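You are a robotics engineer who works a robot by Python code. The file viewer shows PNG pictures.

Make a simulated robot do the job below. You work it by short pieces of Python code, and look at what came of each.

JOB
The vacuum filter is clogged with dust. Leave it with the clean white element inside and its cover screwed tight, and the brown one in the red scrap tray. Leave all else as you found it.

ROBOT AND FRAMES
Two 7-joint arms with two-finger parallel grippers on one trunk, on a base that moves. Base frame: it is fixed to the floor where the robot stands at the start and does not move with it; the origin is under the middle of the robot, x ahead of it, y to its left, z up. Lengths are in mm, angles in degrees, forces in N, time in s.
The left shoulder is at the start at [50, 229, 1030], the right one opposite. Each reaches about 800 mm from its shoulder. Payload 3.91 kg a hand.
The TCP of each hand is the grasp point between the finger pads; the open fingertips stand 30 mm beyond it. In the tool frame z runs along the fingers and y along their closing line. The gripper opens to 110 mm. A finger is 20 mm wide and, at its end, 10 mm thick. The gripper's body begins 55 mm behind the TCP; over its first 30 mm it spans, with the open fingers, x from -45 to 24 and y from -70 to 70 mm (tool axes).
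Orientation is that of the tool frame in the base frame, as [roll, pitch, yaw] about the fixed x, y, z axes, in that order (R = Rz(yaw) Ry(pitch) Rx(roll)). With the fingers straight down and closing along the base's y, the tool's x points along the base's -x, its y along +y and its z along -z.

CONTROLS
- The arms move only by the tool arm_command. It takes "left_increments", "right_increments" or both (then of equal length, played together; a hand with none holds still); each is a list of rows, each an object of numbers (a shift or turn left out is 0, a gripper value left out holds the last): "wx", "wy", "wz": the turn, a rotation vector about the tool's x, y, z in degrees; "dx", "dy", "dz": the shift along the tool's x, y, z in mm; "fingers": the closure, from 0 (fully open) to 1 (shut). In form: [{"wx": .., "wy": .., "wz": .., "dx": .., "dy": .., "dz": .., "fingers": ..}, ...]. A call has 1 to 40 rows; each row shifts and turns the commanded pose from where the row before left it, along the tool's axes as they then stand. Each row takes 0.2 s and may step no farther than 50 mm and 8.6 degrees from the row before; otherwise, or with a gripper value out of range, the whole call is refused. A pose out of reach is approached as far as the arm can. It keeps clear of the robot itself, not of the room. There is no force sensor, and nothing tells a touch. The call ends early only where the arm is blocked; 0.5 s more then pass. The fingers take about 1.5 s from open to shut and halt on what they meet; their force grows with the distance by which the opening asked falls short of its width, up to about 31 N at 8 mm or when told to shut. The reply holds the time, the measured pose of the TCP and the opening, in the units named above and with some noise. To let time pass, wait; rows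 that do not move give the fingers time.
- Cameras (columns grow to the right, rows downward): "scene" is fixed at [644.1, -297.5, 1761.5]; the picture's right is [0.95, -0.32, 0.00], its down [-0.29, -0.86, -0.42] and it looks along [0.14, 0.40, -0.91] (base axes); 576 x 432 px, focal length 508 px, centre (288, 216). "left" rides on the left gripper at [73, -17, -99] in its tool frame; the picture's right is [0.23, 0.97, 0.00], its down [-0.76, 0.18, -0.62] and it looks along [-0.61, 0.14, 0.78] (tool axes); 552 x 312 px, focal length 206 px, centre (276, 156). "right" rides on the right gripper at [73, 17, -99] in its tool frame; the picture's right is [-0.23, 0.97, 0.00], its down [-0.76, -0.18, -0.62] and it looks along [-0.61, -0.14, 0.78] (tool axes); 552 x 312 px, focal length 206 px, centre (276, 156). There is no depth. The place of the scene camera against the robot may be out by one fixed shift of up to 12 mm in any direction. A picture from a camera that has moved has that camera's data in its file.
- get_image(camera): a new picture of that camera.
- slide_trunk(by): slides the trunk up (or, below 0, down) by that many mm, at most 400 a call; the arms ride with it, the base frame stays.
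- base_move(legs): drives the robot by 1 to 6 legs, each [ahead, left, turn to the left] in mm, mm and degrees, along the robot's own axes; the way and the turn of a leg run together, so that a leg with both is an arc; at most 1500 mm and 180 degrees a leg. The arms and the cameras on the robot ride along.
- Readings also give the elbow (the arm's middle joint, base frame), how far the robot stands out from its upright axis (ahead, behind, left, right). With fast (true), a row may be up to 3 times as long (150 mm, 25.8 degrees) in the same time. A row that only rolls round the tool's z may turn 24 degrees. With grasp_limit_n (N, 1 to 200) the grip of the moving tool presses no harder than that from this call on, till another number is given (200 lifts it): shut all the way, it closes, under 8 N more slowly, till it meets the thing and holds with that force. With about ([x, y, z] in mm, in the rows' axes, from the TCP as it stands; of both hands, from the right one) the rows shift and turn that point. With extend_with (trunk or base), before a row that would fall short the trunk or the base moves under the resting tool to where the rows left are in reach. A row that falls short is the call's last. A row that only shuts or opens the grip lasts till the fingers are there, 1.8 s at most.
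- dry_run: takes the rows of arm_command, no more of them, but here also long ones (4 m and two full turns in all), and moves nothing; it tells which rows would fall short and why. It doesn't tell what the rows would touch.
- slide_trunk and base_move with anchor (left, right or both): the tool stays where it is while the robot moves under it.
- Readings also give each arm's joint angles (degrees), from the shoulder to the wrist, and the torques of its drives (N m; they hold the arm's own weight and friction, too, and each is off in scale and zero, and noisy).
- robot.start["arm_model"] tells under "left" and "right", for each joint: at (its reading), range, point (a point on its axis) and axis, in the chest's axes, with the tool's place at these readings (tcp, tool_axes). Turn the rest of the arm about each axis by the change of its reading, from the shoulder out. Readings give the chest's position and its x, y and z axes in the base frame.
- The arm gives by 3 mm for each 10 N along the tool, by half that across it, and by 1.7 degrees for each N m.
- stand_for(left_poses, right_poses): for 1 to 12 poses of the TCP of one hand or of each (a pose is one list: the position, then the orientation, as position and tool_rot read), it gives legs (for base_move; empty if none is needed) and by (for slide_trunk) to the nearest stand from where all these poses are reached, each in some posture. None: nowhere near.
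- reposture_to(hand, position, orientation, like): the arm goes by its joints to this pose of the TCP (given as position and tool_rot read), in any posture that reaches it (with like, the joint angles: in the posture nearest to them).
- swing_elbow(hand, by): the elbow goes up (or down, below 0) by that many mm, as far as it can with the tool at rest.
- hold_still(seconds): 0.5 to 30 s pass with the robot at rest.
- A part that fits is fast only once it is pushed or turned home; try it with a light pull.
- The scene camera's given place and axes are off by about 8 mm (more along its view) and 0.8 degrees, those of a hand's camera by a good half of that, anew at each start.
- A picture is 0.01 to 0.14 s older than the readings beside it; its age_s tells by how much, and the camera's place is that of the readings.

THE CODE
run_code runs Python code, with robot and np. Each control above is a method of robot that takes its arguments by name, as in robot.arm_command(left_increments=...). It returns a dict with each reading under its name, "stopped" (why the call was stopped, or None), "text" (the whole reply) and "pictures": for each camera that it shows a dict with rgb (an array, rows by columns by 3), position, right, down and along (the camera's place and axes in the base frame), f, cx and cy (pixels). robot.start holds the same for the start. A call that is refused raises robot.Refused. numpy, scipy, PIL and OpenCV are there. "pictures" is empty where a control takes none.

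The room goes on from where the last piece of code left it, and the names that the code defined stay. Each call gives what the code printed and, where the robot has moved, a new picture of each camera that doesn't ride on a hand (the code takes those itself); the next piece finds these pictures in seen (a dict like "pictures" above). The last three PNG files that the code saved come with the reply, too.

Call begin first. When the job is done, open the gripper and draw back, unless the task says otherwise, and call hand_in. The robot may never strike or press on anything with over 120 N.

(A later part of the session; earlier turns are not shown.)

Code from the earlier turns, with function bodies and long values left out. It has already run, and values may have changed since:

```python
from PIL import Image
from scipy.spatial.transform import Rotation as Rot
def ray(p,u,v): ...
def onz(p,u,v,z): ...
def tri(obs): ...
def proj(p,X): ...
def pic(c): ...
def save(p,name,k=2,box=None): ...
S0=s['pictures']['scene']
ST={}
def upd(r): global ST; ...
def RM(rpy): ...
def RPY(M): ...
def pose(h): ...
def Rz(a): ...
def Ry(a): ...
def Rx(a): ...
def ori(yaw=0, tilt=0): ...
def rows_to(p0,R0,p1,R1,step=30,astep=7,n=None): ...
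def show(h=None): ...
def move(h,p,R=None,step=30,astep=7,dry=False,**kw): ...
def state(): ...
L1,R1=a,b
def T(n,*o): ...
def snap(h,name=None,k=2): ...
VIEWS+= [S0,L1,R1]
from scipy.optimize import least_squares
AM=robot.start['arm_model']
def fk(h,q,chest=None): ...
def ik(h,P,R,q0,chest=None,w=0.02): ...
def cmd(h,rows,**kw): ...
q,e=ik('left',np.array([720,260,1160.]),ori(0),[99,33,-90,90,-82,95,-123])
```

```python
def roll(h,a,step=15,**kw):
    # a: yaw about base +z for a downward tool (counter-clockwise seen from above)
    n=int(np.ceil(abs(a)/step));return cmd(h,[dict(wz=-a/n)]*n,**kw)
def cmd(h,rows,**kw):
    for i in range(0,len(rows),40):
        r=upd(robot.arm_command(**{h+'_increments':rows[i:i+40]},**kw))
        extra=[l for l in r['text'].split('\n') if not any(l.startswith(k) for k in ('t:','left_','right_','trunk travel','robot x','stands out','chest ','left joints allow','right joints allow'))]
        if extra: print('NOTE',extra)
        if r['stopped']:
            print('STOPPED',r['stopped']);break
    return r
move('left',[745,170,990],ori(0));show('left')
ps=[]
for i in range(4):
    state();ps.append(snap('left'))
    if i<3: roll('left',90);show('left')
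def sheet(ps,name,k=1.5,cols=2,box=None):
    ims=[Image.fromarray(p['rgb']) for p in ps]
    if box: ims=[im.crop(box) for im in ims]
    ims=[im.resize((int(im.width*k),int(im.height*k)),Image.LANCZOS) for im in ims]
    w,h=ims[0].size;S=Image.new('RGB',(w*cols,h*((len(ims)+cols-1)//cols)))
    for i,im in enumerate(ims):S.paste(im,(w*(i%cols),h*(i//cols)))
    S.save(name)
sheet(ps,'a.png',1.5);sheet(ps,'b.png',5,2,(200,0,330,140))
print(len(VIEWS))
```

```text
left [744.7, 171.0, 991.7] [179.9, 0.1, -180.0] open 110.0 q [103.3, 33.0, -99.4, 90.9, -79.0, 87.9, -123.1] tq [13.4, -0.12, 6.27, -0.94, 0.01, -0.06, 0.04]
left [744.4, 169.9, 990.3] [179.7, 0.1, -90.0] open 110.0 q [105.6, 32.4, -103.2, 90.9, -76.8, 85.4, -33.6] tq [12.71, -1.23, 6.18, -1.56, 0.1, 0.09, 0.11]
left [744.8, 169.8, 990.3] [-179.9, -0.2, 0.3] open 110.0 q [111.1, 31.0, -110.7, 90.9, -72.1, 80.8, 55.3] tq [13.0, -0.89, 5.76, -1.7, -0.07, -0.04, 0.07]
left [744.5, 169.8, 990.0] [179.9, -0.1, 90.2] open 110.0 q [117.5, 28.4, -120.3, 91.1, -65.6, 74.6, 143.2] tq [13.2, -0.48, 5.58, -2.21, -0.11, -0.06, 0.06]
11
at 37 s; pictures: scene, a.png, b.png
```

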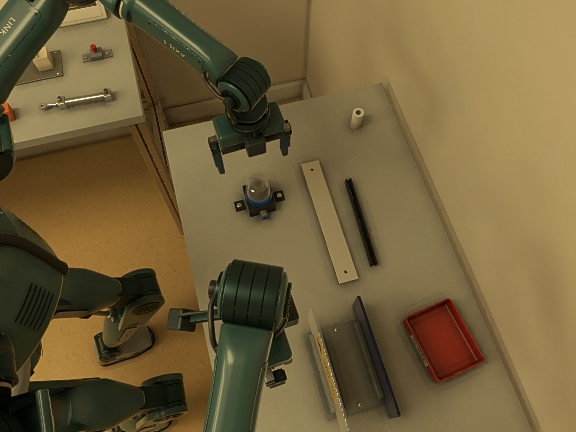

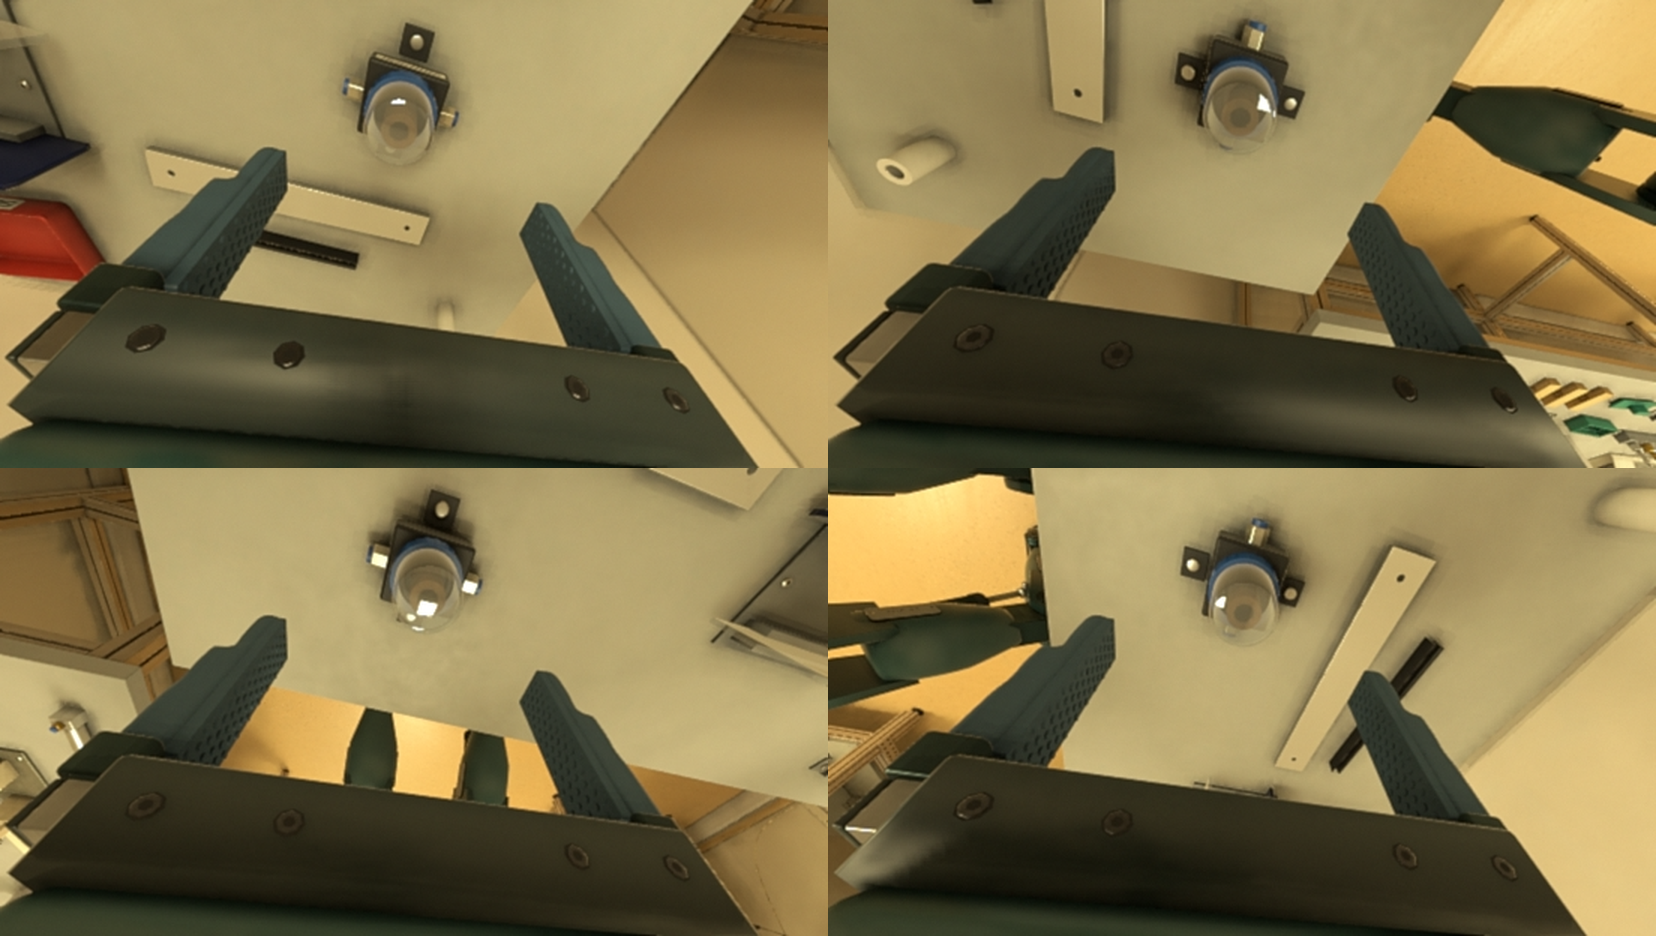

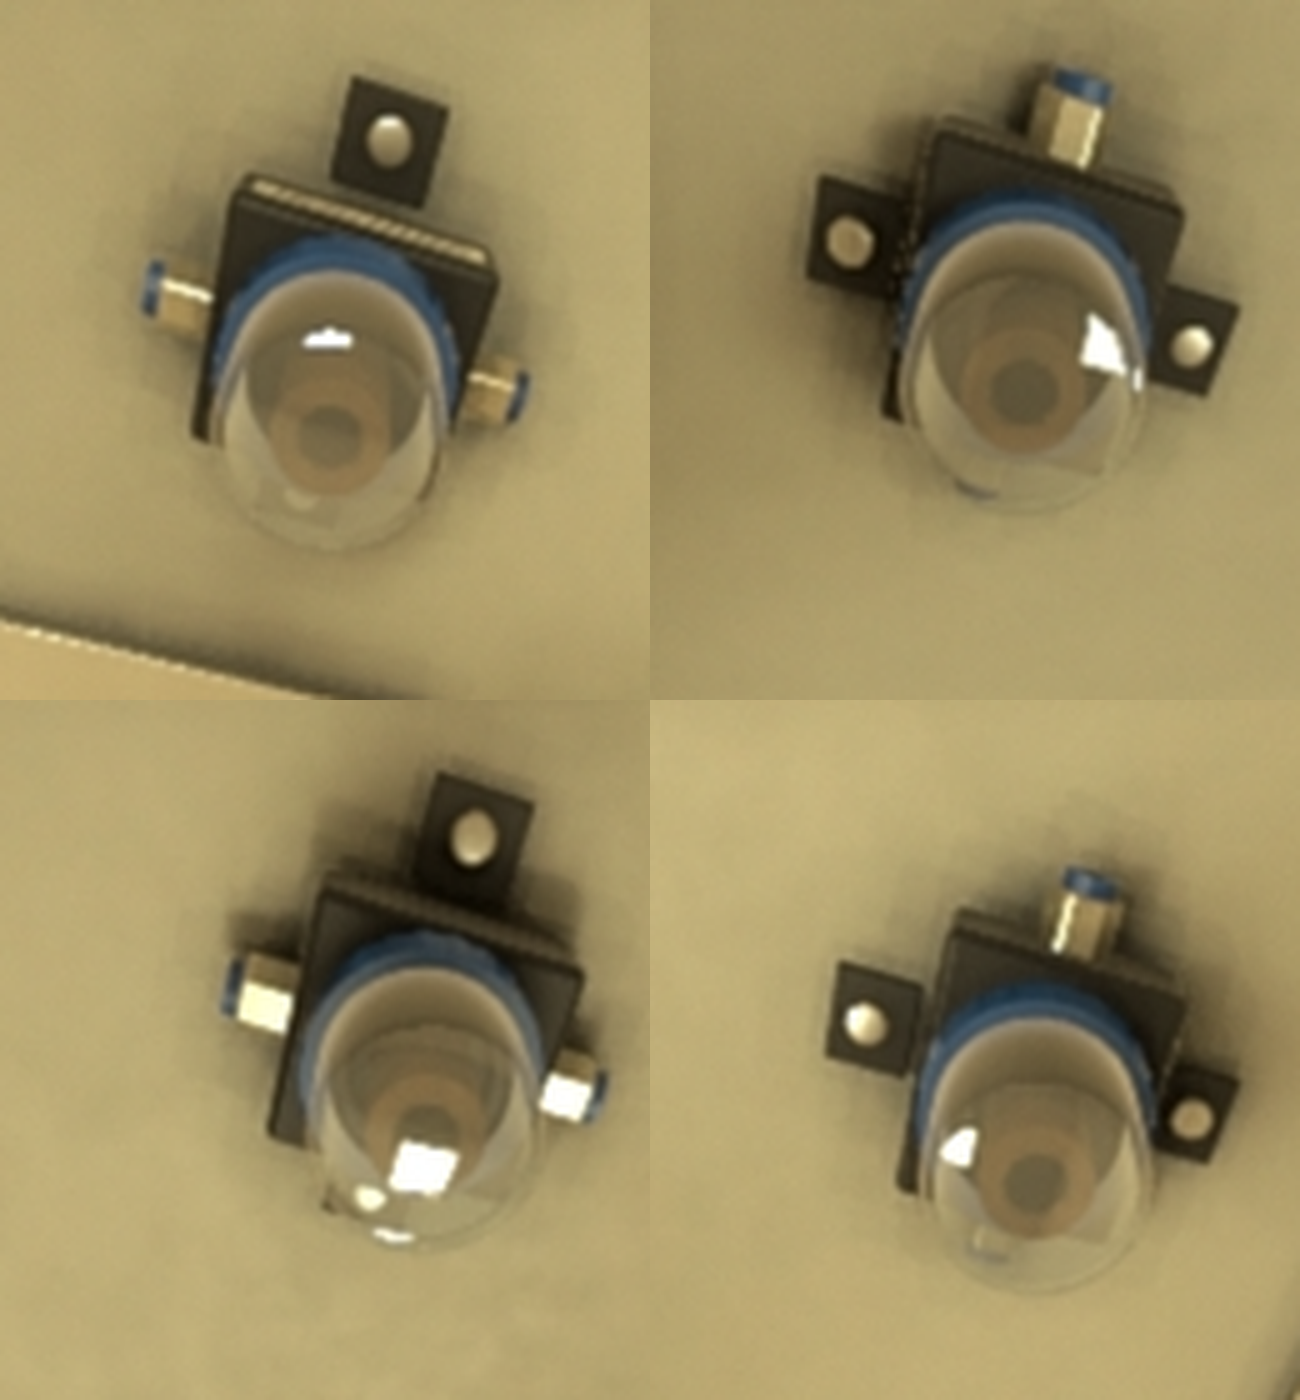

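```python
roll('left',-270);show('left')
move('left',[660,170,960],ori(0,20));show('left');state();p1=snap('left')
move('left',[670,170,890],ori(0,40),dry=True)
```

```text
left [744.0, 169.8, 990.8] [-179.8, 0.1, 179.8] open 110.0 q [101.7, 33.2, -97.6, 91.2, -80.1, 88.5, -122.9] tq [12.63, 0.36, 6.44, -1.21, -0.01, -0.02, 0.0]
left [661.2, 169.2, 961.2] [-179.9, 20.1, -179.7] open 110.0 q [104.2, 44.1, -103.6, 126.9, -104.3, 78.6, -94.9] tq [10.0, -1.37, 5.82, -1.13, -0.24, 0.1, -0.02]
every row is in reach
at 43 s; pictures: scene
```

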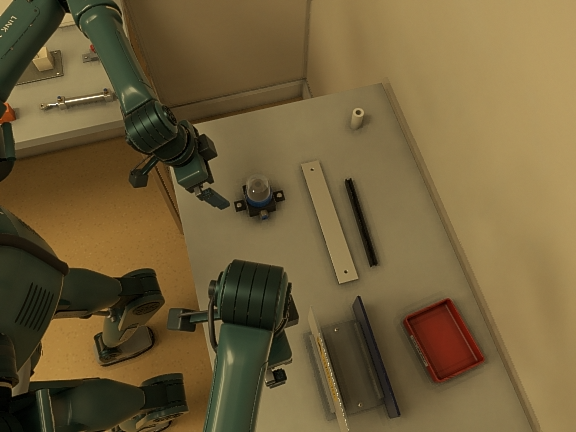

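```python
move('left',[680,170,895],ori(0,40));show('left');state();p2=snap('left')
sheet([p1,p2],'a.png',2,1);sheet([p1,p2],'b.png',6,2,(210,60,340,210))
```

```text
left [679.5, 169.6, 892.6] [179.6, 39.9, 179.8] open 110.0 q [93.0, 42.3, -113.9, 131.3, -144.3, 77.1, -78.1] tq [10.25, 0.27, 5.3, 0.26, -0.43, 0.07, 0.04]
at 44 s; pictures: scene, a.png, b.png
```

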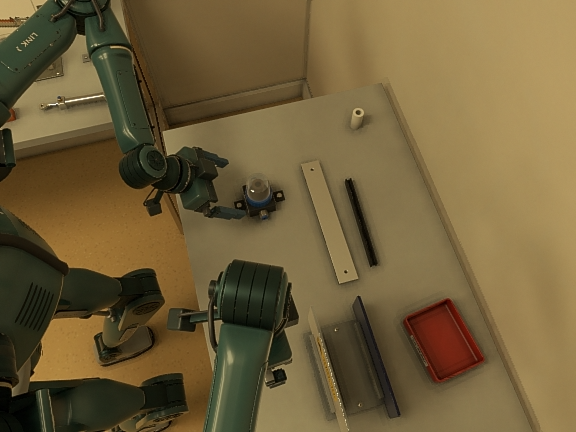

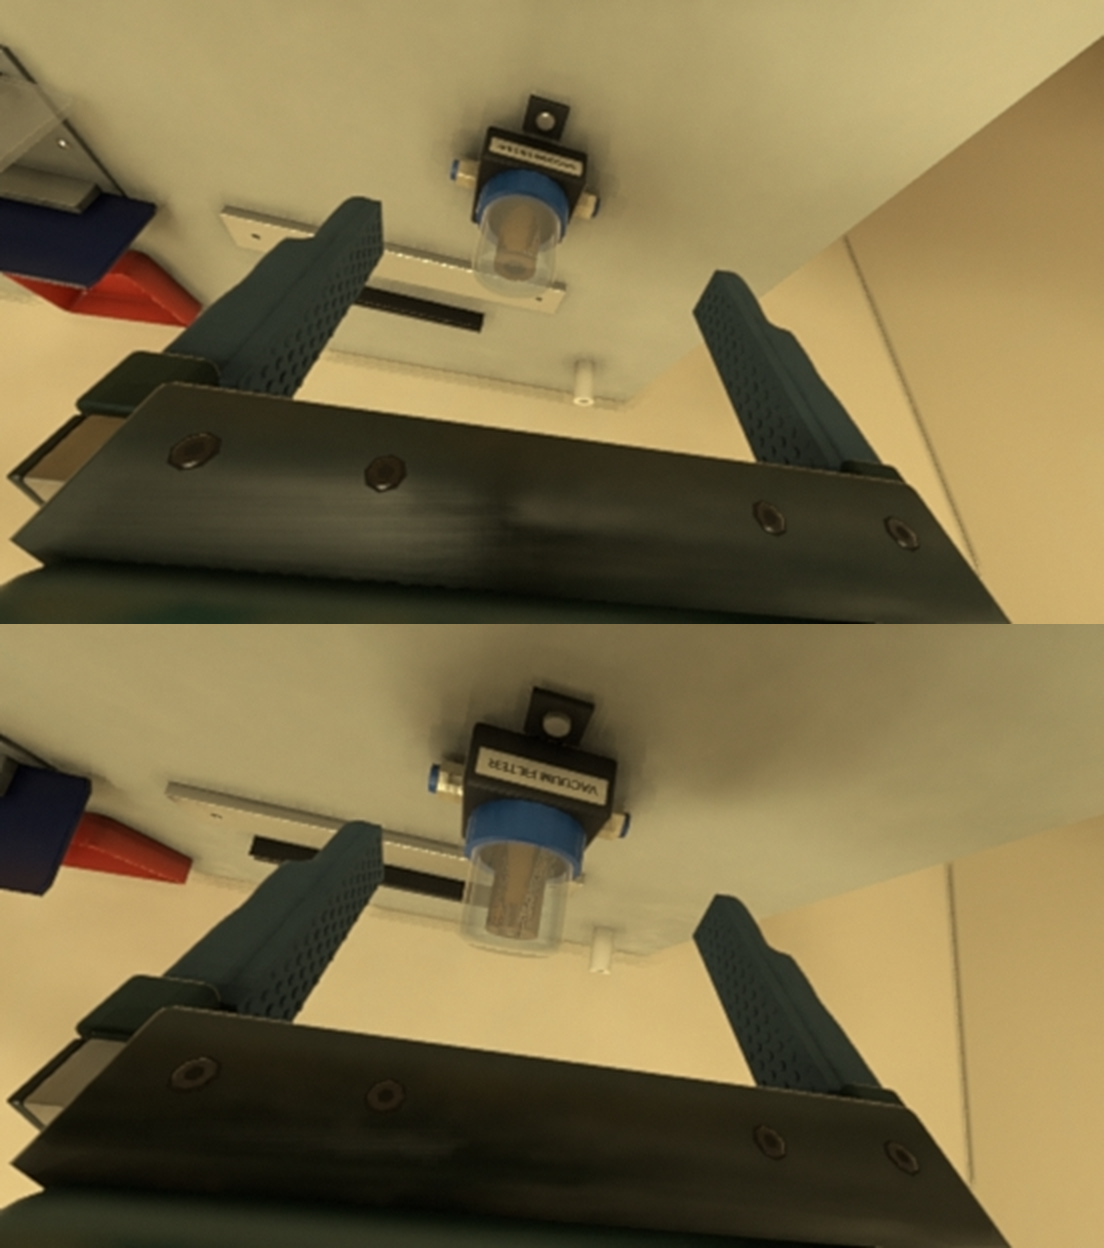

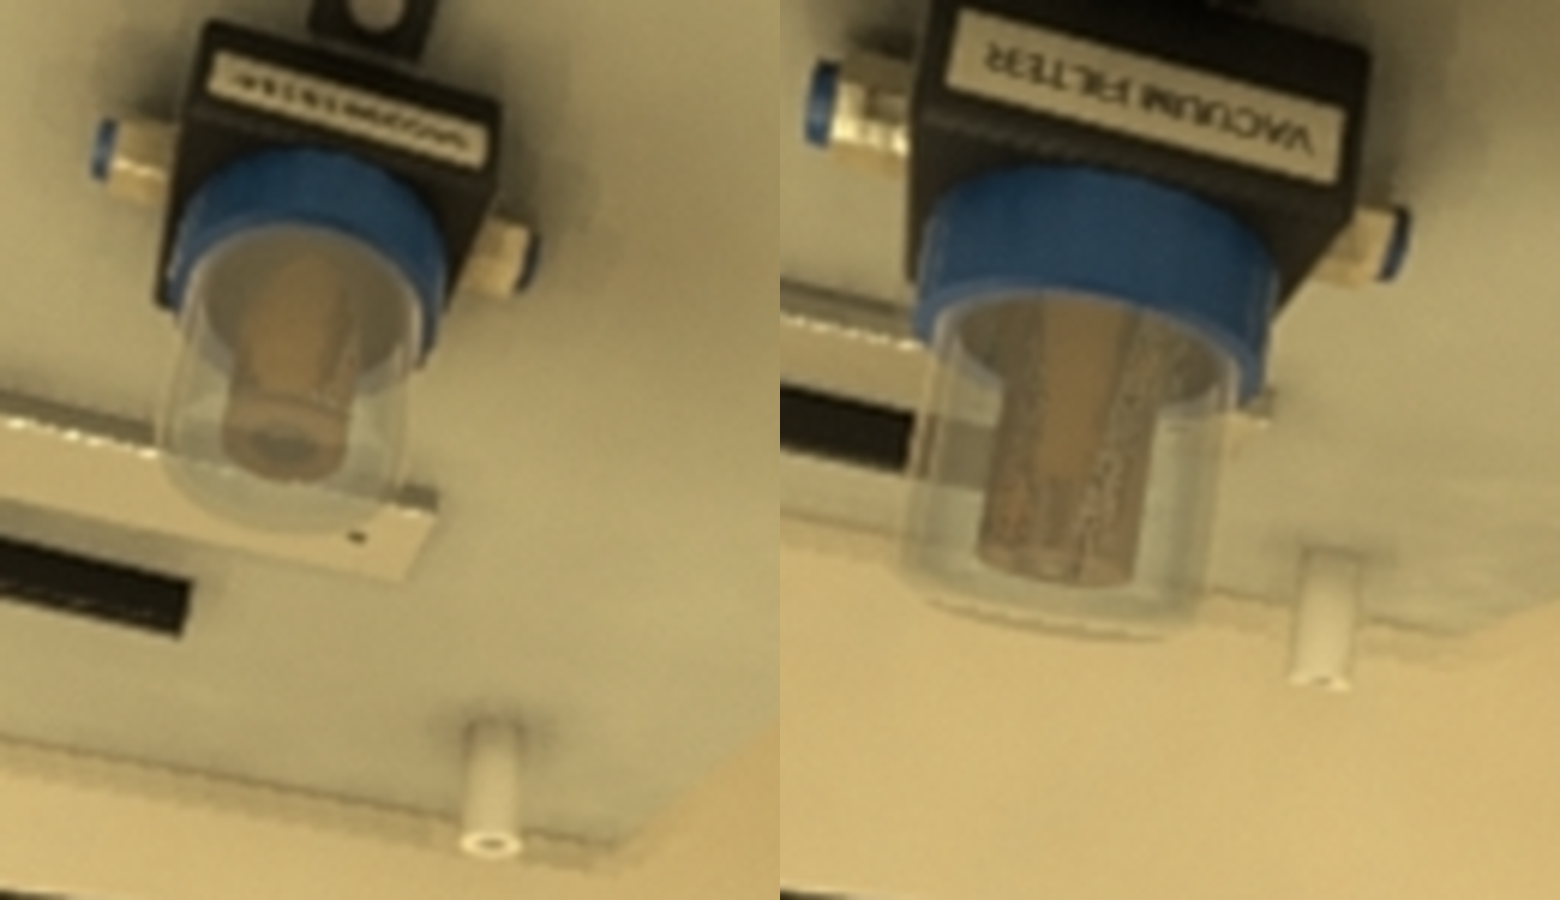

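```python
move('left',[680,200,1000],ori(0,15));move('left',[700,400,1050],ori(0));show('left');state();snap('left')
move('right',[700,-20,1050],ori(0));state();snap('right')
move('right',[745,165,990],ori(0));show('right')
ps=[]
for i in range(4):
    state();ps.append(snap('right'))
    if i<3: roll('right',-90);show('right')
sheet(ps,'a.png',1.5);sheet(ps,'b.png',5,2,(220,0,350,140))
print(len(VIEWS))
```

```text
left [701.5, 400.8, 1051.5] [-180.0, 0.1, 179.8] open 110.0 q [113.8, 65.1, -100.8, 95.1, -79.1, 99.9, -150.2] tq [8.93, -4.06, 5.81, -1.28, -0.09, -0.06, 0.07]
right [743.0, 163.0, 988.3] [-179.9, -0.1, 179.9] open 110.0 q [98.0, -15.9, -93.7, 47.4, -80.4, 91.0, -116.8] tq [14.42, 1.02, 5.17, -0.73, 0.04, -0.11, -0.13]
right [744.1, 163.1, 990.5] [-179.8, 0.1, 89.7] open 110.0 q [100.3, -16.3, -98.1, 46.8, -75.2, 89.0, -27.5] tq [15.1, 0.47, 5.05, -1.57, 0.17, -0.07, -0.14]
right [744.3, 163.1, 990.4] [-179.7, 0.1, -0.3] open 110.0 q [102.3, -16.3, -102.1, 47.4, -70.6, 86.7, 62.1] tq [15.08, 1.39, 5.12, -1.81, 0.1, -0.06, -0.15]
right [742.6, 162.8, 990.9] [-179.9, -0.1, -90.3] open 110.0 q [107.1, -17.5, -110.7, 47.7, -60.6, 82.9, 150.8] tq [14.86, 1.42, 4.6, -2.92, 0.14, -0.02, -0.13]
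19
at 59 s; pictures: scene, a.png, b.png
```

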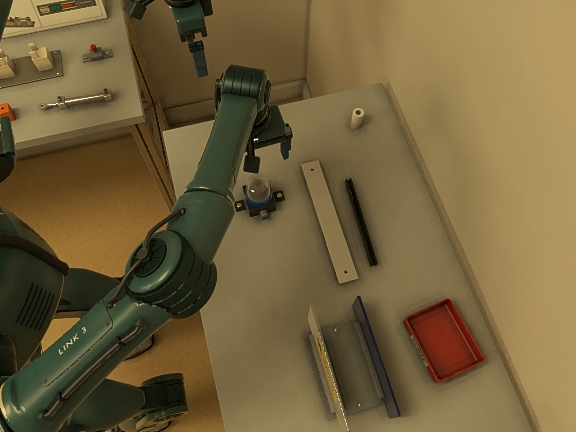

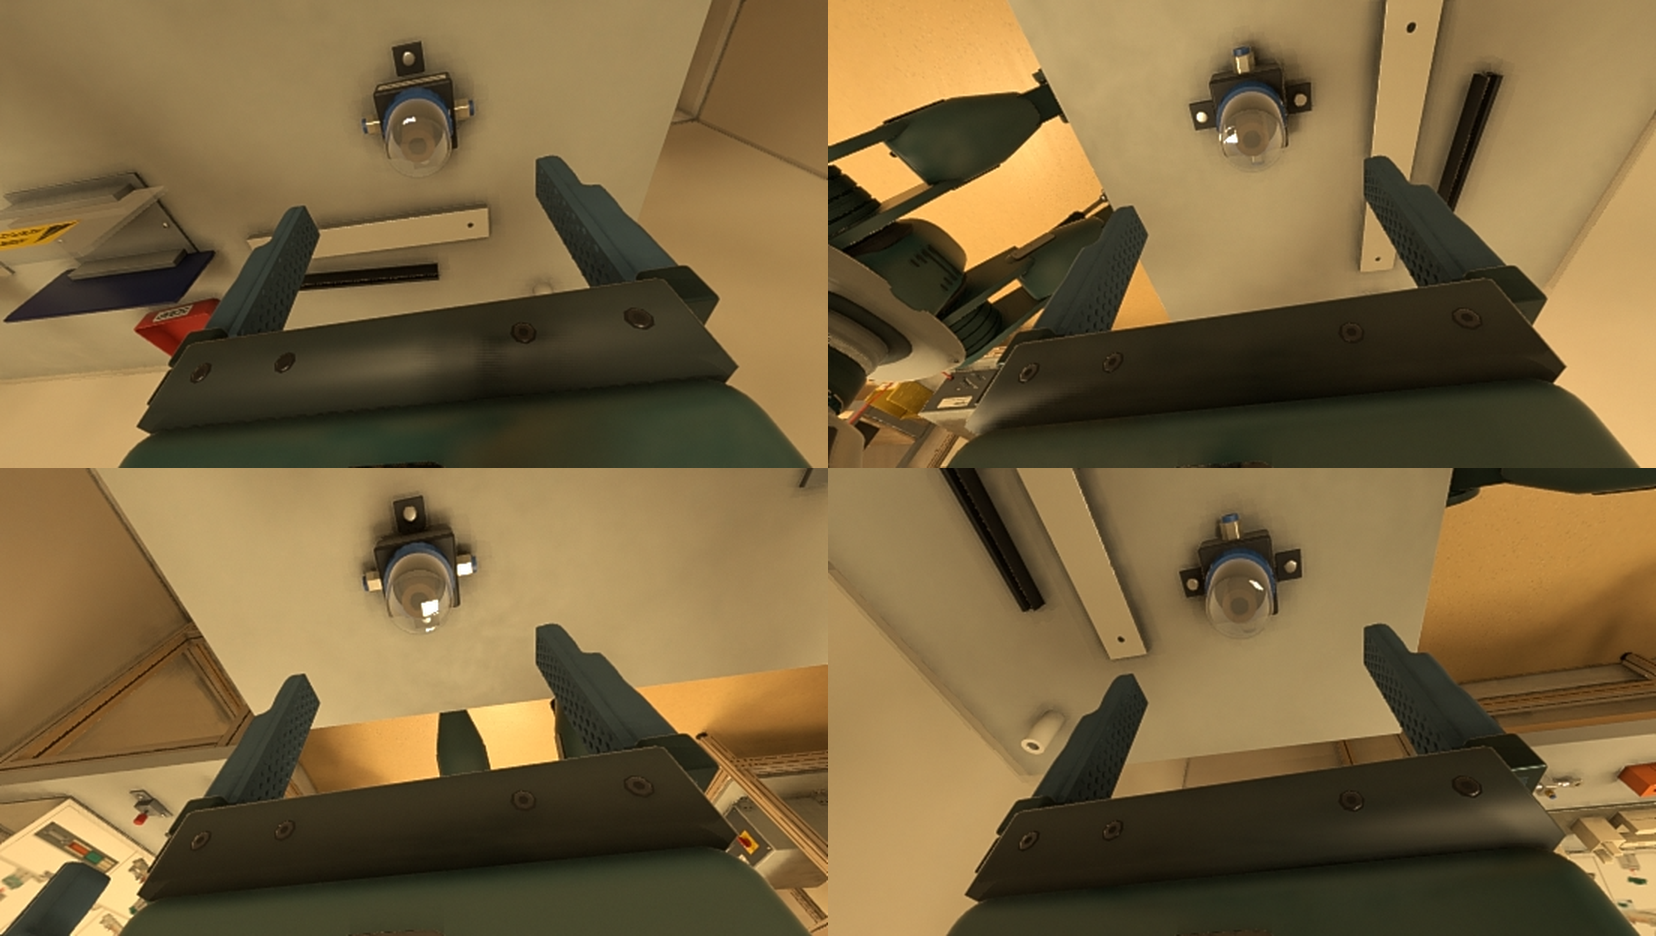

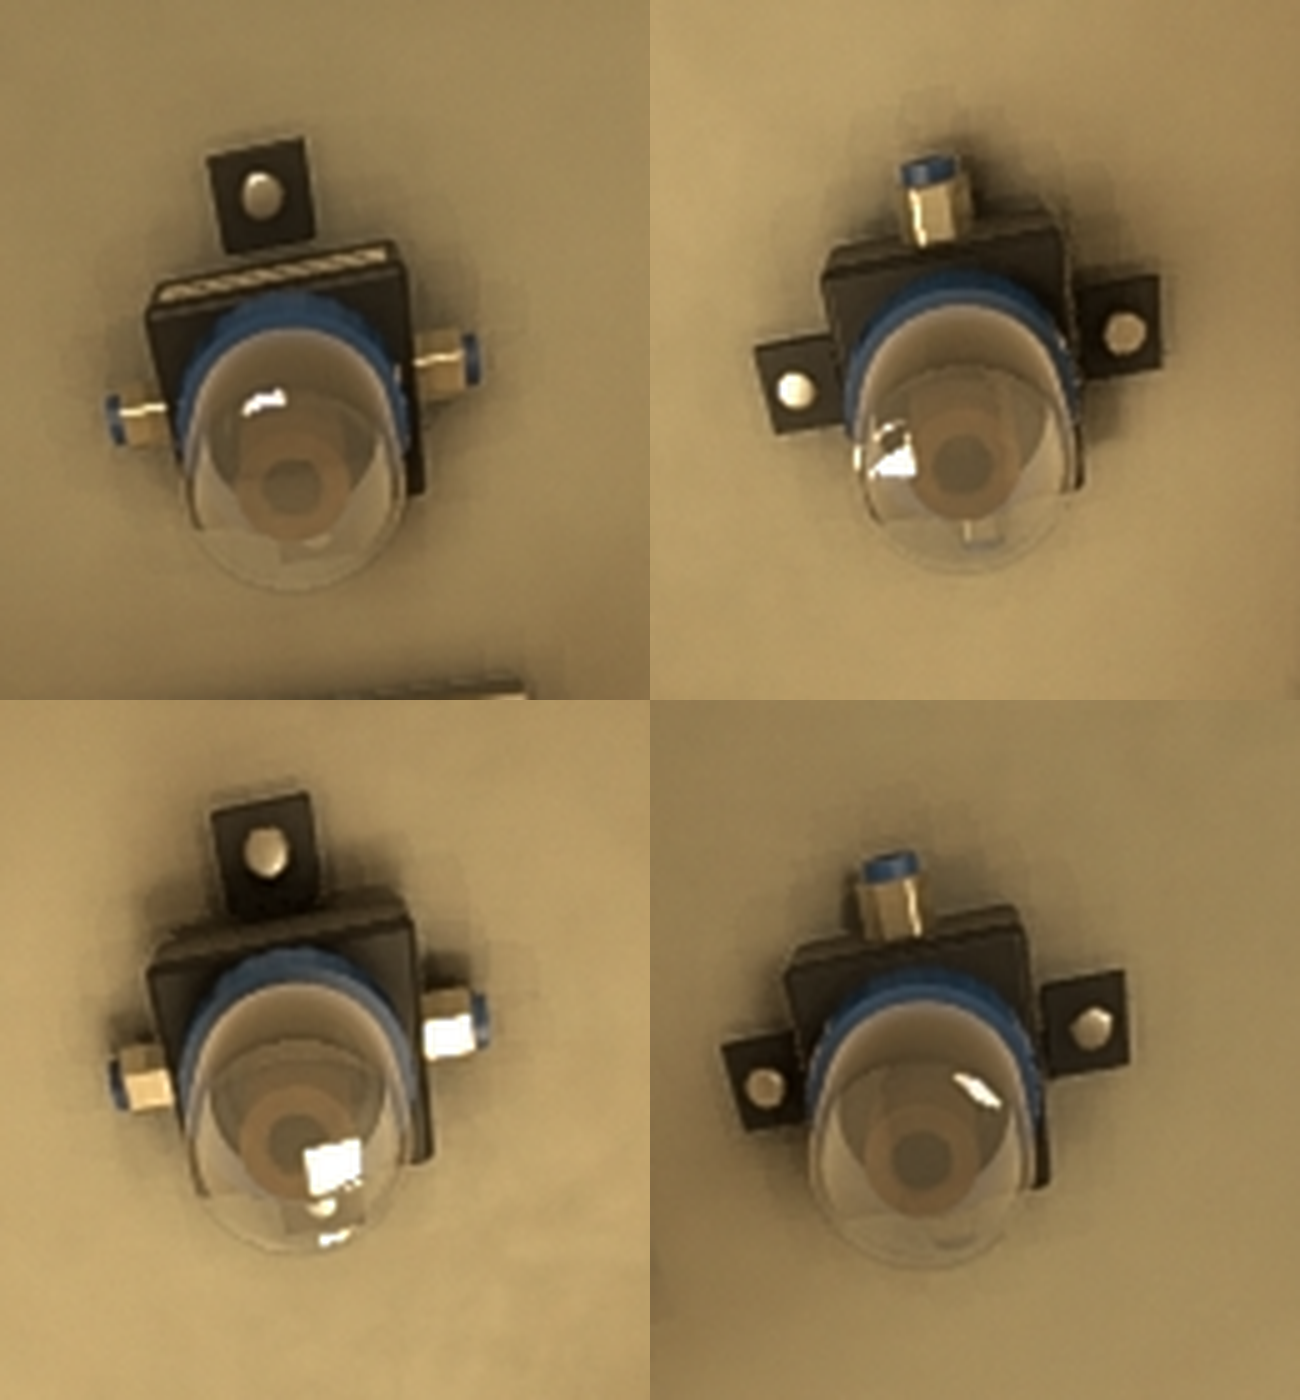

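```python
OBS=[]
def ob(i,n,u,v,k=1,o=(0,0)): OBS.append([i,n,u/k+o[0],v/k+o[1]])
ob(0,'near',190,452,10,(220,160));ob(0,'far',593,350,10,(220,160));ob(0,'brown',380,238,10,(220,160));ob(0,'white',283,223,10,(330,90));ob(0,'h1',1037,815,3);ob(0,'h2',936,509,3)
for n,u,v in [('near',326,117),('brown',287,199),('white',434,410),('h1',120,237),('h2',371,292)]: ob(1,n,u,v,2)
for n,u,v in [('far',771,101),('brown',826,53),('white',882,300),('h1',565,220),('h2',801,184)]: ob(2,n,u,v,2)
for i,L in {4:[('near',538,58),('brown',513,166),('h1',234,222),('h2',531,293),('white',584,433)],5:[('near',517,67),('brown',520,183),('h2',587,292),('white',685,418)],6:[('near',534,60),('brown',518,173),('h2',551,296),('white',618,434)],11:[('near',545,120),('h1',256,237),('h2',539,299),('white',584,401)],12:[('near',557,100),('h1',216,192)]}.items():
    for n,u,v in L: ob(i,n,u,v,2)
ob(11,'brown',285,443,6,(210,60))
for i,n,u,v in [(7,'near',390,141),(7,'brown',329,437),(8,'far',200,241),(8,'near',541,346),(8,'brown',375,391),(9,'far',474,138),(10,'near',215,324),(10,'far',541,419),(10,'brown',385,482)]: ob(i,n,u,v,5,(200,0))
for i,n,u,v in [(15,'near',261,195),(15,'brown',292,486),(16,'near',145,390),(16,'far',475,332),(16,'brown',312,463),(17,'far',266,152),(17,'brown',297,443),(18,'far',116,386),(18,'near',442,327),(18,'brown',270,460)]: ob(i,n,u,v,5,(220,0))
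for i,n,u,v in [(7,'h1',171,173),(7,'h2',407,228),(8,'h2',250,93),(8,'white',67,171),(10,'h2',572,110),(10,'h1',466,291),(15,'h2',471,225),(16,'h2',583,27),(16,'h1',550,259),(18,'h2',293,171),(18,'white',205,278)]: ob(i,n,u,v,1.5)
def darkc(p,u,v,r=3):
    g=p['rgb'].astype(float).sum(2);x,y=int(u),int(v);w=g[y-r:y+r+1,x-r:x+r+1]
    bg=np.percentile(w,70);m=np.clip(bg-w-0.25*(bg-w.min()),0,None);yy,xx=np.mgrid[y-r:y+r+1,x-r:x+r+1]
    return (m*xx).sum()/m.sum()+.5,(m*yy).sum()/m.sum()+.5
for o in OBS:
    if o[1] in('h1','h2') and o[0]!=12:
        u,v=darkc(VIEWS[o[0]],o[2],o[3]);o[2],o[3]=u,v
CAL={'scene':np.zeros(6),'left':np.zeros(6),'right':np.zeros(6)}
def corr(p,c=None):
    c=CAL[p['cam']] if c is None else c
    M=np.array([p['right'],p['down'],p['along']]).T
    U,_,Vt=np.linalg.svd(M);M=U@Vt
    M2=M@Rot.from_rotvec(np.radians(c[3:6])).as_matrix()
    q=dict(p);q['position']=p['position']+M@c[:3];q['right'],q['down'],q['along']=M2.T
    return q
PT=dict(near=[699,168,815],far=[786,170,815],brown=[745,165,900],white=[1008,276,863],h1=[860,-40,820],h2=[875,195,820])
def BA(verbose=True):
    global PT
    names=list(PT);cams=['scene','left','right']
    def f(x):
        cs={c:x[6*i:6*i+6] for i,c in enumerate(cams)};P={n:x[18+3*i:21+3*i] for i,n in enumerate(names)}
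        V={i:corr(VIEWS[i],cs[VIEWS[i]['cam']]) for i in set(o[0] for o in OBS)}
        r=[(proj(V[i],P[n])-[u,v])/0.4 for i,n,u,v in OBS]
        pr=[cs['scene']/[10,10,14,.8,.8,.8],cs['left']/[4,4,5,.5,.5,.5],cs['right']/[4,4,5,.5,.5,.5]]
        return np.concatenate(r+pr)
    x0=np.concatenate([CAL[c] for c in cams]+[PT[n] for n in names]).astype(float)
    o=least_squares(f,x0,loss='soft_l1',f_scale=2)
    for i,c in enumerate(cams):CAL[c]=o.x[6*i:6*i+6]
    PT={n:o.x[18+3*i:21+3*i] for i,n in enumerate(names)}
    res=f(o.x)[:2*len(OBS)].reshape(-1,2)*.4
    if verbose:
        for c in cams:print(c,CAL[c].round(2))
        for n in names:print(n,PT[n].round(1))
        print('rms',res.std())
        for ob_,r in zip(OBS,res):
            if np.linalg.norm(r)>0.8:print(ob_[:2],r.round(1))
BA()
```

```text
scene [  3.3   -0.26 -11.04  -0.53   0.38  -0.57]
left [ 0.91 -4.83  7.64  0.04 -0.39  0.3 ]
right [-1.8  -2.52 -3.99  0.67 -0.03 -0.62]
near [703.8 163.7 805.4]
far [791.6 159.1 805.2]
brown [747.4 161.2 879.1]
white [1012.2  275.8  850.7]
h1 [863.4 -45.7 809.7]
h2 [877.2 193.1 810.8]
rms 0.6196404152072604
[1, 'brown'] [0.2 1.2]
[4, 'brown'] [1.  0.7]
[5, 'near'] [ 0.6 -1.3]
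[5, 'brown'] [-0.2 -2.6]
[5, 'h2'] [ 0.  -1.2]
[5, 'white'] [ 0.1 -1. ]
[12, 'near'] [-1.3 -0.1]
[11, 'brown'] [-1.  -0.1]
[7, 'near'] [ 0.6 -0.7]
[7, 'brown'] [ 1.  -0.5]
[8, 'near'] [ 0.5 -0.9]
[8, 'brown'] [ 0.8 -0.6]
[9, 'far'] [0.6 1.2]
[10, 'near'] [-0.8  0.6]
[10, 'far'] [-0.7  0.3]
[10, 'brown'] [-1.4  1.4]
[15, 'near'] [-0.   0.8]
[16, 'near'] [ 0.7 -1.3]
[16, 'far'] [ 0.3 -1.3]
[17, 'far'] [-0.8 -0.8]
[17, 'brown'] [-0.9 -0.3]
[18, 'far'] [0.1 0.8]
[18, 'near'] [-0.2  1.1]
[18, 'brown'] [0.4 0.7]
[10, 'h2'] [-1.2  0.8]
[15, 'h2'] [-0.6  0.6]
[16, 'h2'] [ 0.6 -0.9]
at 59 s; pictures: none, as the robot has not moved
```

```python
def BA2(use_off=True,use_lens=True,skip=(5,),verbose=True):
    names=list(PT);cams=['scene','left','right'];O=[o for o in OBS if o[0] not in skip]
    vs=sorted(set(o[0] for o in O));nP=len(names);b0=18+3*nP
    def f(x):
        cs={c:x[6*i:6*i+6] for i,c in enumerate(cams)};P={n:x[18+3*i:21+3*i] for i,n in enumerate(names)}
        off=x[b0:b0+3];lens={'scene':(0,0),'left':x[b0+3:b0+5],'right':x[b0+5:b0+7]};e=x[b0+7:].reshape(-1,6)
        V={}
        for j,i in enumerate(vs):
            c=VIEWS[i]['cam'];q=corr(VIEWS[i],cs[c]+e[j])
            if c=='right': q['position']=q['position']+off
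            V[i]=q
        r=[]
        for i,n,u,v in O:
            q=V[i];c=np.array([q['cx'],q['cy']]);z=(proj(q,P[n])-c);l=lens[q['cam']]
            z=z*(1+l[0]+l[1]*(z@z)/q['f']**2)
            r.append((z+c-[u,v])/0.3)
        pr=[cs['scene']/[10,10,14,.8,.8,.8],cs['left']/[4,4,5,.5,.5,.5],cs['right']/[4,4,5,.5,.5,.5],off/(3 if use_off else .01),x[b0+3:b0+7]/(.03 if use_lens else 1e-5),(e/[.35,.35,.35,.08,.08,.08]).ravel()]
        return np.concatenate(r+pr)
    x0=np.concatenate([CAL[c] for c in cams]+[PT[n] for n in names]+[np.zeros(7+6*len(vs))]).astype(float)
    o=least_squares(f,x0,loss='soft_l1',f_scale=2,x_scale='jac')
    x=o.x
    print('cost',o.cost,'off',x[b0:b0+3].round(2),'lens',x[b0+3:b0+7].round(4))
    for i,c in enumerate(cams):print(c,x[6*i:6*i+6].round(2))
    for i,n in enumerate(names):print(n,x[18+3*i:21+3*i].round(1))
    res=f(x)[:2*len(O)].reshape(-1,2)*.3;print('rms',res.std())
    for ob_,r in zip(O,res):
        if np.linalg.norm(r)>0.6:print(ob_[:2],r.round(1))
    return x
x=BA2(False,False);x=BA2(True,False);x=BA2(True,True)
```

```text
cost 48.81609328192067 off [0. 0. 0.] lens [0. 0. 0. 0.]
scene [  2.46  -2.41 -14.71  -0.63   0.42  -0.37]
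left [ 0.96 -2.53  6.88  0.33 -0.39  0.38]
right [-2.08 -1.47 -3.88  0.87 -0.1  -0.35]
near [703.6 163.9 806.2]
far [791.7 158.9 805.9]
brown [747.6 161.4 879.9]
white [1014.   276.2  849.6]
h1 [863.1 -46.3 809.6]
h2 [877.9 193.1 810.5]
rms 0.19497159819991744
[1, 'brown'] [0.1 1.1]
[4, 'brown'] [0.7 0.4]
cost 40.30778961044878 off [ 1.    1.22 -0.01] lens [ 0.  0. -0.  0.]
scene [  2.87  -2.98 -11.48  -0.63   0.41  -0.48]
left [ 0.91 -2.85  7.98  0.34 -0.3   0.28]
right [-2.01 -2.04 -3.03  0.85 -0.08 -0.47]
near [704.1 164.2 805.9]
far [792.  159.5 805.8]
brown [748.1 162.  879.3]
white [1013.7  277.1  849.1]
h1 [863.7 -45.  809.4]
h2 [877.9 193.8 810.2]
rms 0.19466155465932228
[1, 'brown'] [0.1 1.1]
[4, 'brown'] [0.8 0.4]
cost 40.07981257629786 off [0.99 1.24 0.01] lens [ 0.0006  0.001  -0.0004  0.0025]
scene [  3.11  -3.11 -10.54  -0.64   0.4   -0.49]
left [ 0.98 -2.88  7.91  0.35 -0.32  0.27]
right [-2.03 -1.99 -3.03  0.87 -0.07 -0.47]
near [704.2 164.2 805.8]
far [792.  159.5 805.7]
brown [748.1 162.  879.2]
white [1013.3  277.   849.1]
h1 [863.6 -44.8 809.4]
h2 [877.8 193.8 810.2]
rms 0.19380061550253508
[1, 'brown'] [0.1 1.1]
[4, 'brown'] [0.8 0.5]
at 59 s; pictures: none, as the robot has not moved
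```

```python
x=BA2(True,False)
for i,c in enumerate(['scene','left','right']):CAL[c]=x[6*i:6*i+6]
for i,n in enumerate(list(PT)):PT[n]=x[18+3*i:21+3*i]
OFFR=x[36:39]
from PIL import ImageDraw
def circ(c,r,z,n=72):
    a=np.linspace(0,2*np.pi,n+1);return np.c_[c[0]+r*np.cos(a),c[1]+r*np.sin(a),np.full(n+1,z)]
def over(p,curves,box,k=8,flip=False):
    q=corr(p)
    im=Image.fromarray(p['rgb']).crop(box);im=im.resize((int(im.width*k),int(im.height*k)),Image.BICUBIC);d=ImageDraw.Draw(im)
    cols=['red','lime','cyan','magenta','yellow','white','orange','blue']
    for j,C in enumerate(curves):
        for X in C:
            u,v=(proj(q,X)-box[:2])*k;d.ellipse([u-1,v-1,u+1,v+1],fill=cols[j%8])
    return im.rotate(180) if flip else im
def hcat(ims,name):
    S=Image.new('RGB',(sum(i.width for i in ims),max(i.height for i in ims)));x=0
    for i in ims:S.paste(i,(x,0));x+=i.width
    S.save(name)
F=np.array([748.,162.])
cv=[circ(F,26,830),circ(F,26,847),circ(F,23,888),circ(F,12,879.5)]
hcat([over(VIEWS[12],cv,(210,25,325,175),7,True),over(VIEWS[11],cv,(210,25,325,175),7,True)],'a.png')
hcat([over(VIEWS[7],cv,(220,10,320,120),8,True),over(VIEWS[10],cv,(225,25,325,135),8,True)],'b.png')
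```

```text
cost 40.30778961044878 off [ 1.    1.22 -0.01] lens [ 0.  0. -0.  0.]
scene [  2.87  -2.98 -11.48  -0.63   0.41  -0.48]
left [ 0.91 -2.85  7.98  0.34 -0.3   0.28]
right [-2.01 -2.04 -3.03  0.85 -0.08 -0.47]
near [704.1 164.2 805.9]
far [792.  159.5 805.8]
brown [748.1 162.  879.3]
white [1013.7  277.1  849.1]
h1 [863.7 -45.  809.4]
h2 [877.9 193.8 810.2]
rms 0.19466155465932228
[1, 'brown'] [0.1 1.1]
[4, 'brown'] [0.8 0.4]
at 59 s; pictures: a.png, b.png
```

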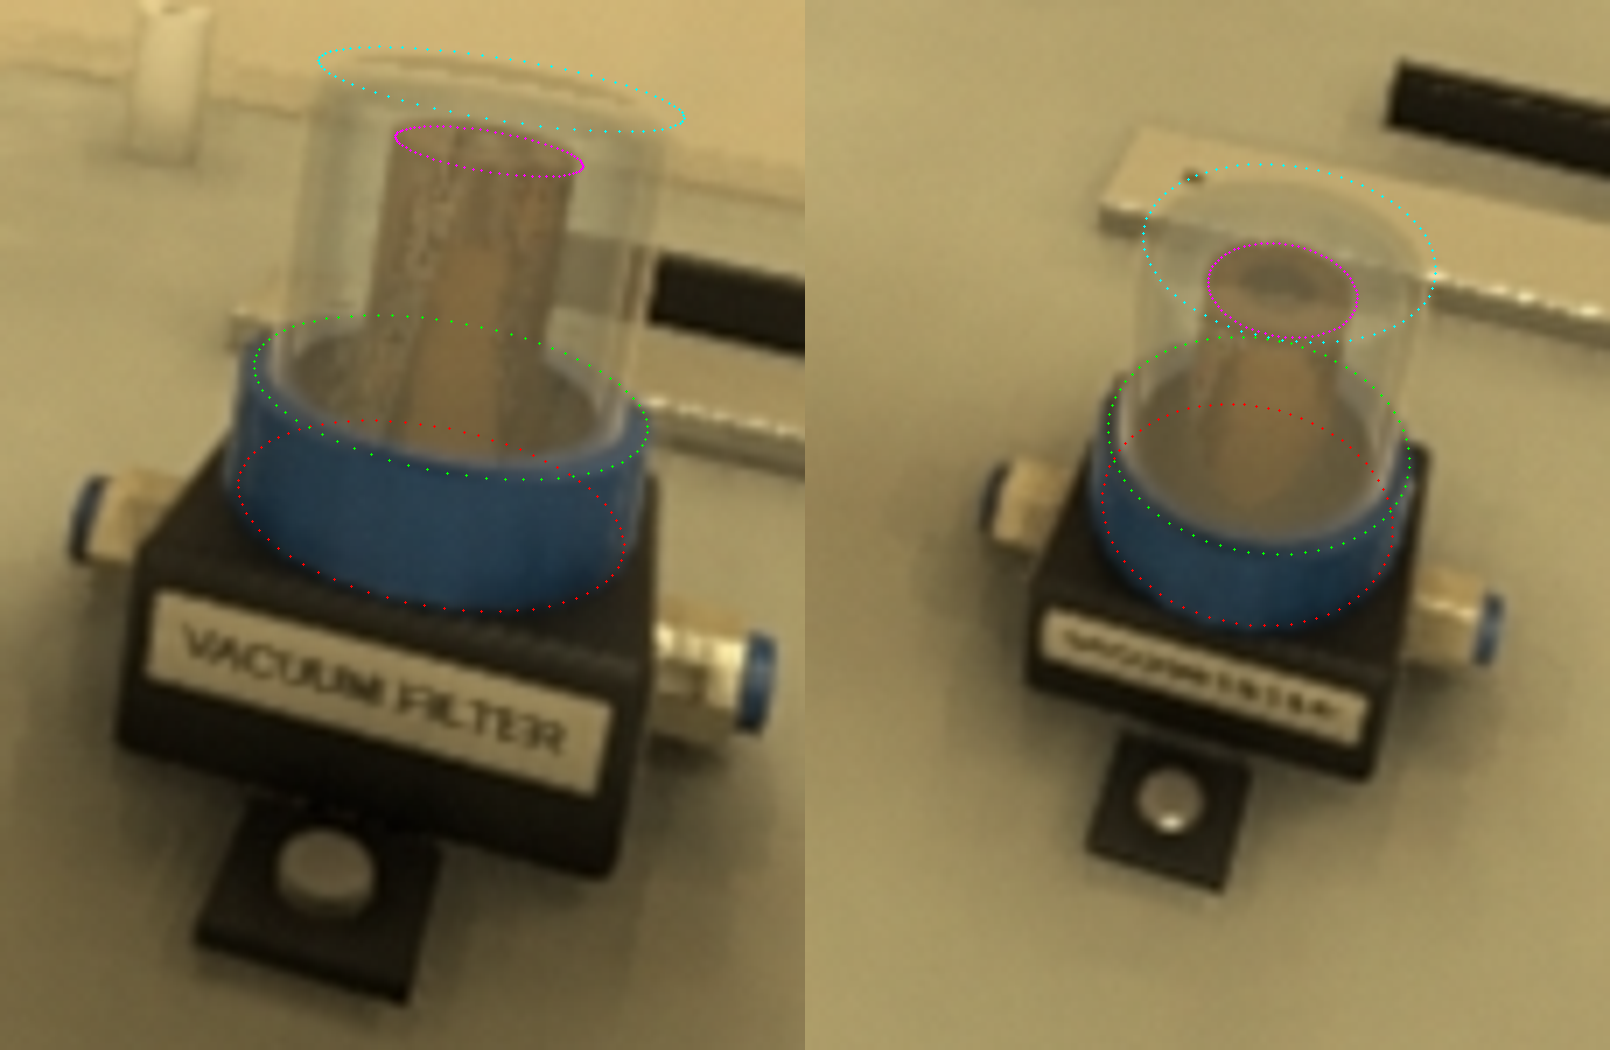

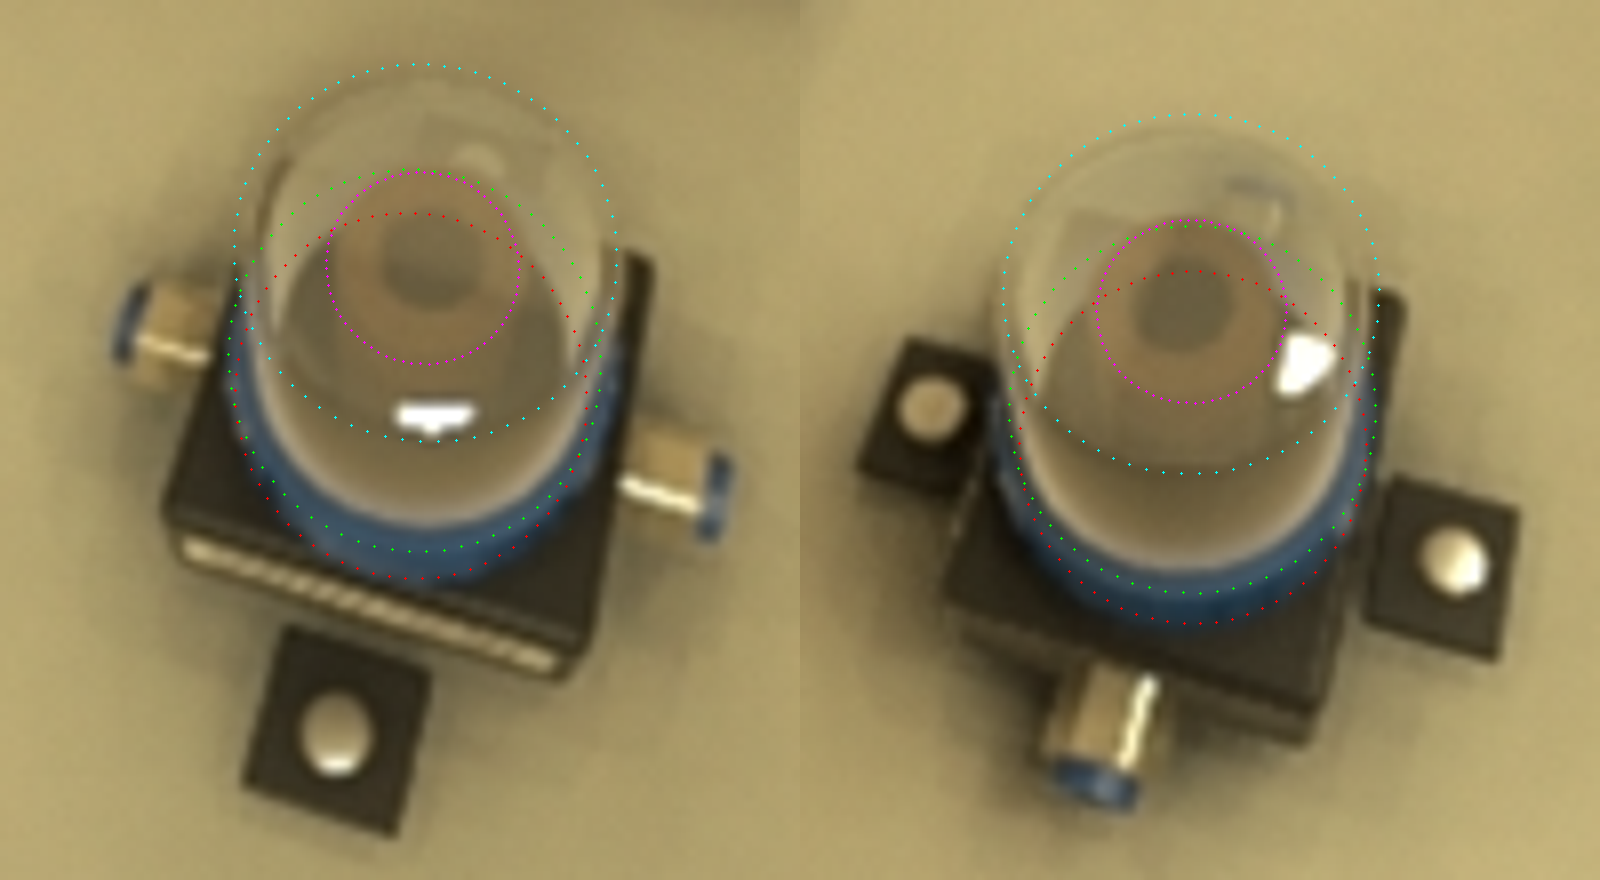

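```python
roll('right',270);move('right',[640,-60,1080],ori(0));show('right')
sc=corr(S0)
for n,(u,v) in dict(tray1=(404,320),tray2=(448,299),tray3=(484,360),tray4=(437,382)).items(): print(n,onz(sc,u,v,830).round())
for n,(u,v) in dict(c=(163.5,131.5),e=(226,431),far=(382,83.5),far2=(530,420),lt=(143.5,116),lt2=(0,147)).items(): print(n,onz(sc,u,v,801).round())
r1=corr(R1)
T('blue top corner',(sc,359,296.5),(r1,499/2,224/2));T('blue top corner',(sc,398,416),(r1,289/2,289/2))
T('clear',(sc,312,306),(r1,478/2,138/2))
T('tray2',(sc,448,299),(r1,505/2,350/2))
for bx in (320,350,380):
  for cz in (1080,1130):
    ch=(np.array([bx,30,cz]),np.eye(3))
    for tilt in (0,15,25):
        q,e=ik('left',np.array([1013.7,277,855]),ori(0,tilt),[99,33,-90,60,-82,95,-123],ch)
        q2,e2=ik('right',np.array([985,-213,880]),ori(0,tilt),[99,33,-90,60,-82,95,-123],ch)
        print(bx,cz,tilt,q.round(),round(e,1),q2.round(),round(e2,1))
```

```text
right [636.7, -57.5, 1081.8] [180.0, -0.1, 179.6] open 110.0 q [109.9, 31.5, -87.0, 107.6, -69.5, 97.3, -101.7] tq [11.68, -1.29, 6.29, -2.07, 0.18, 0.05, -0.18]
tray1 [ 928. -172.  830.]
tray2 [1024. -162.  830.]
tray3 [1036. -285.  830.]
tray4 [ 939. -293.  830.]
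c [594. 397. 801.]
e [ 559. -249.  801.]
far [1117.  367.  801.]
far2 [1077. -404.  801.]
lt [560. 452. 801.]
lt2 [242. 470. 801.]
blue top corner [ 854.5 -108.6  828.2] [11.4 11.4]
blue top corner [ 838.7 -320.8  885.1] [0.7 0.7]
clear [762.4 -99.2 850.3] [8.7 8.7]
tray2 [1028.1 -161.5  814.2] [2.4 2.4]
320 1080 0 [  87.    9.  -92.   16.  -90.   81. -172.] 24.1 [  89.   10.  -91.   18.  -90.   88. -172.] 4.4
320 1080 15 [  87.   18.  -95.   33.  -91.   70. -164.] 0.0 [  90.   27.  -95.   52.  -93.   73. -154.] 0.0
320 1080 25 [  87.   27.  -96.   52.  -99.   60. -152.] 0.0 [  90.   33.  -96.   65. -102.   64. -144.] 0.0
320 1130 0 [  82.    9.  -93.   15.  -90.   75. -172.] 27.3 [  85.   10.  -91.   17.  -90.   83. -172.] 6.2
320 1130 15 [  82.   15.  -95.   28.  -91.   66. -167.] 0.0 [  86.   26.  -96.   50.  -95.   68. -154.] 0.0
320 1130 25 [  83.   25.  -97.   48. -100.   55. -152.] 0.0 [  86.   32.  -98.   63. -104.   59. -144.] 0.0
350 1080 0 [  87.   11.  -91.   18.  -90.   86. -172.] 4.5 [  90.   22.  -94.   41.  -87.   88. -161.] 0.0
350 1080 15 [  88.   27.  -95.   52.  -94.   71. -154.] 0.0 [  91.   33.  -95.   65.  -96.   74. -147.] 0.0
350 1080 25 [  88.   34.  -97.   65. -103.   61. -144.] 0.0 [  90.   39.  -96.   76. -105.   65. -139.] 0.0
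350 1130 0 [  82.   10.  -92.   18.  -90.   80. -172.] 7.7 [  86.   21.  -95.   39.  -88.   83. -161.] 0.0
350 1130 15 [  83.   26.  -96.   49.  -95.   65. -155.] 0.0 [  86.   32.  -97.   63.  -97.   68. -147.] 0.0
350 1130 25 [  83.   32.  -98.   62. -104.   56. -144.] 0.0 [  86.   38.  -98.   74. -107.   60. -137.] 0.0
380 1080 0 [  88.   22.  -94.   41.  -87.   85. -161.] 0.0 [  91.   29.  -94.   57.  -87.   87. -153.] 0.0
380 1080 15 [  89.   34.  -96.   65.  -96.   71. -147.] 0.0 [  91.   39.  -95.   76.  -97.   74. -141.] 0.0
380 1080 25 [  88.   39.  -97.   76. -106.   62. -138.] 0.0 [  91.   43.  -96.   85. -107.   66. -134.] 0.0
380 1130 0 [  83.   20.  -95.   38.  -88.   81. -162.] 0.0 [  86.   29.  -95.   56.  -89.   82. -153.] 0.0
380 1130 15 [  84.   32.  -97.   62.  -98.   66. -147.] 0.0 [  87.   38.  -97.   74. -100.   69. -141.] 0.0
380 1130 25 [  84.   38.  -99.   73. -108.   57. -137.] 0.0 [  86.   42.  -98.   84. -111.   61. -132.] 0.0
at 65 s; pictures: scene
```

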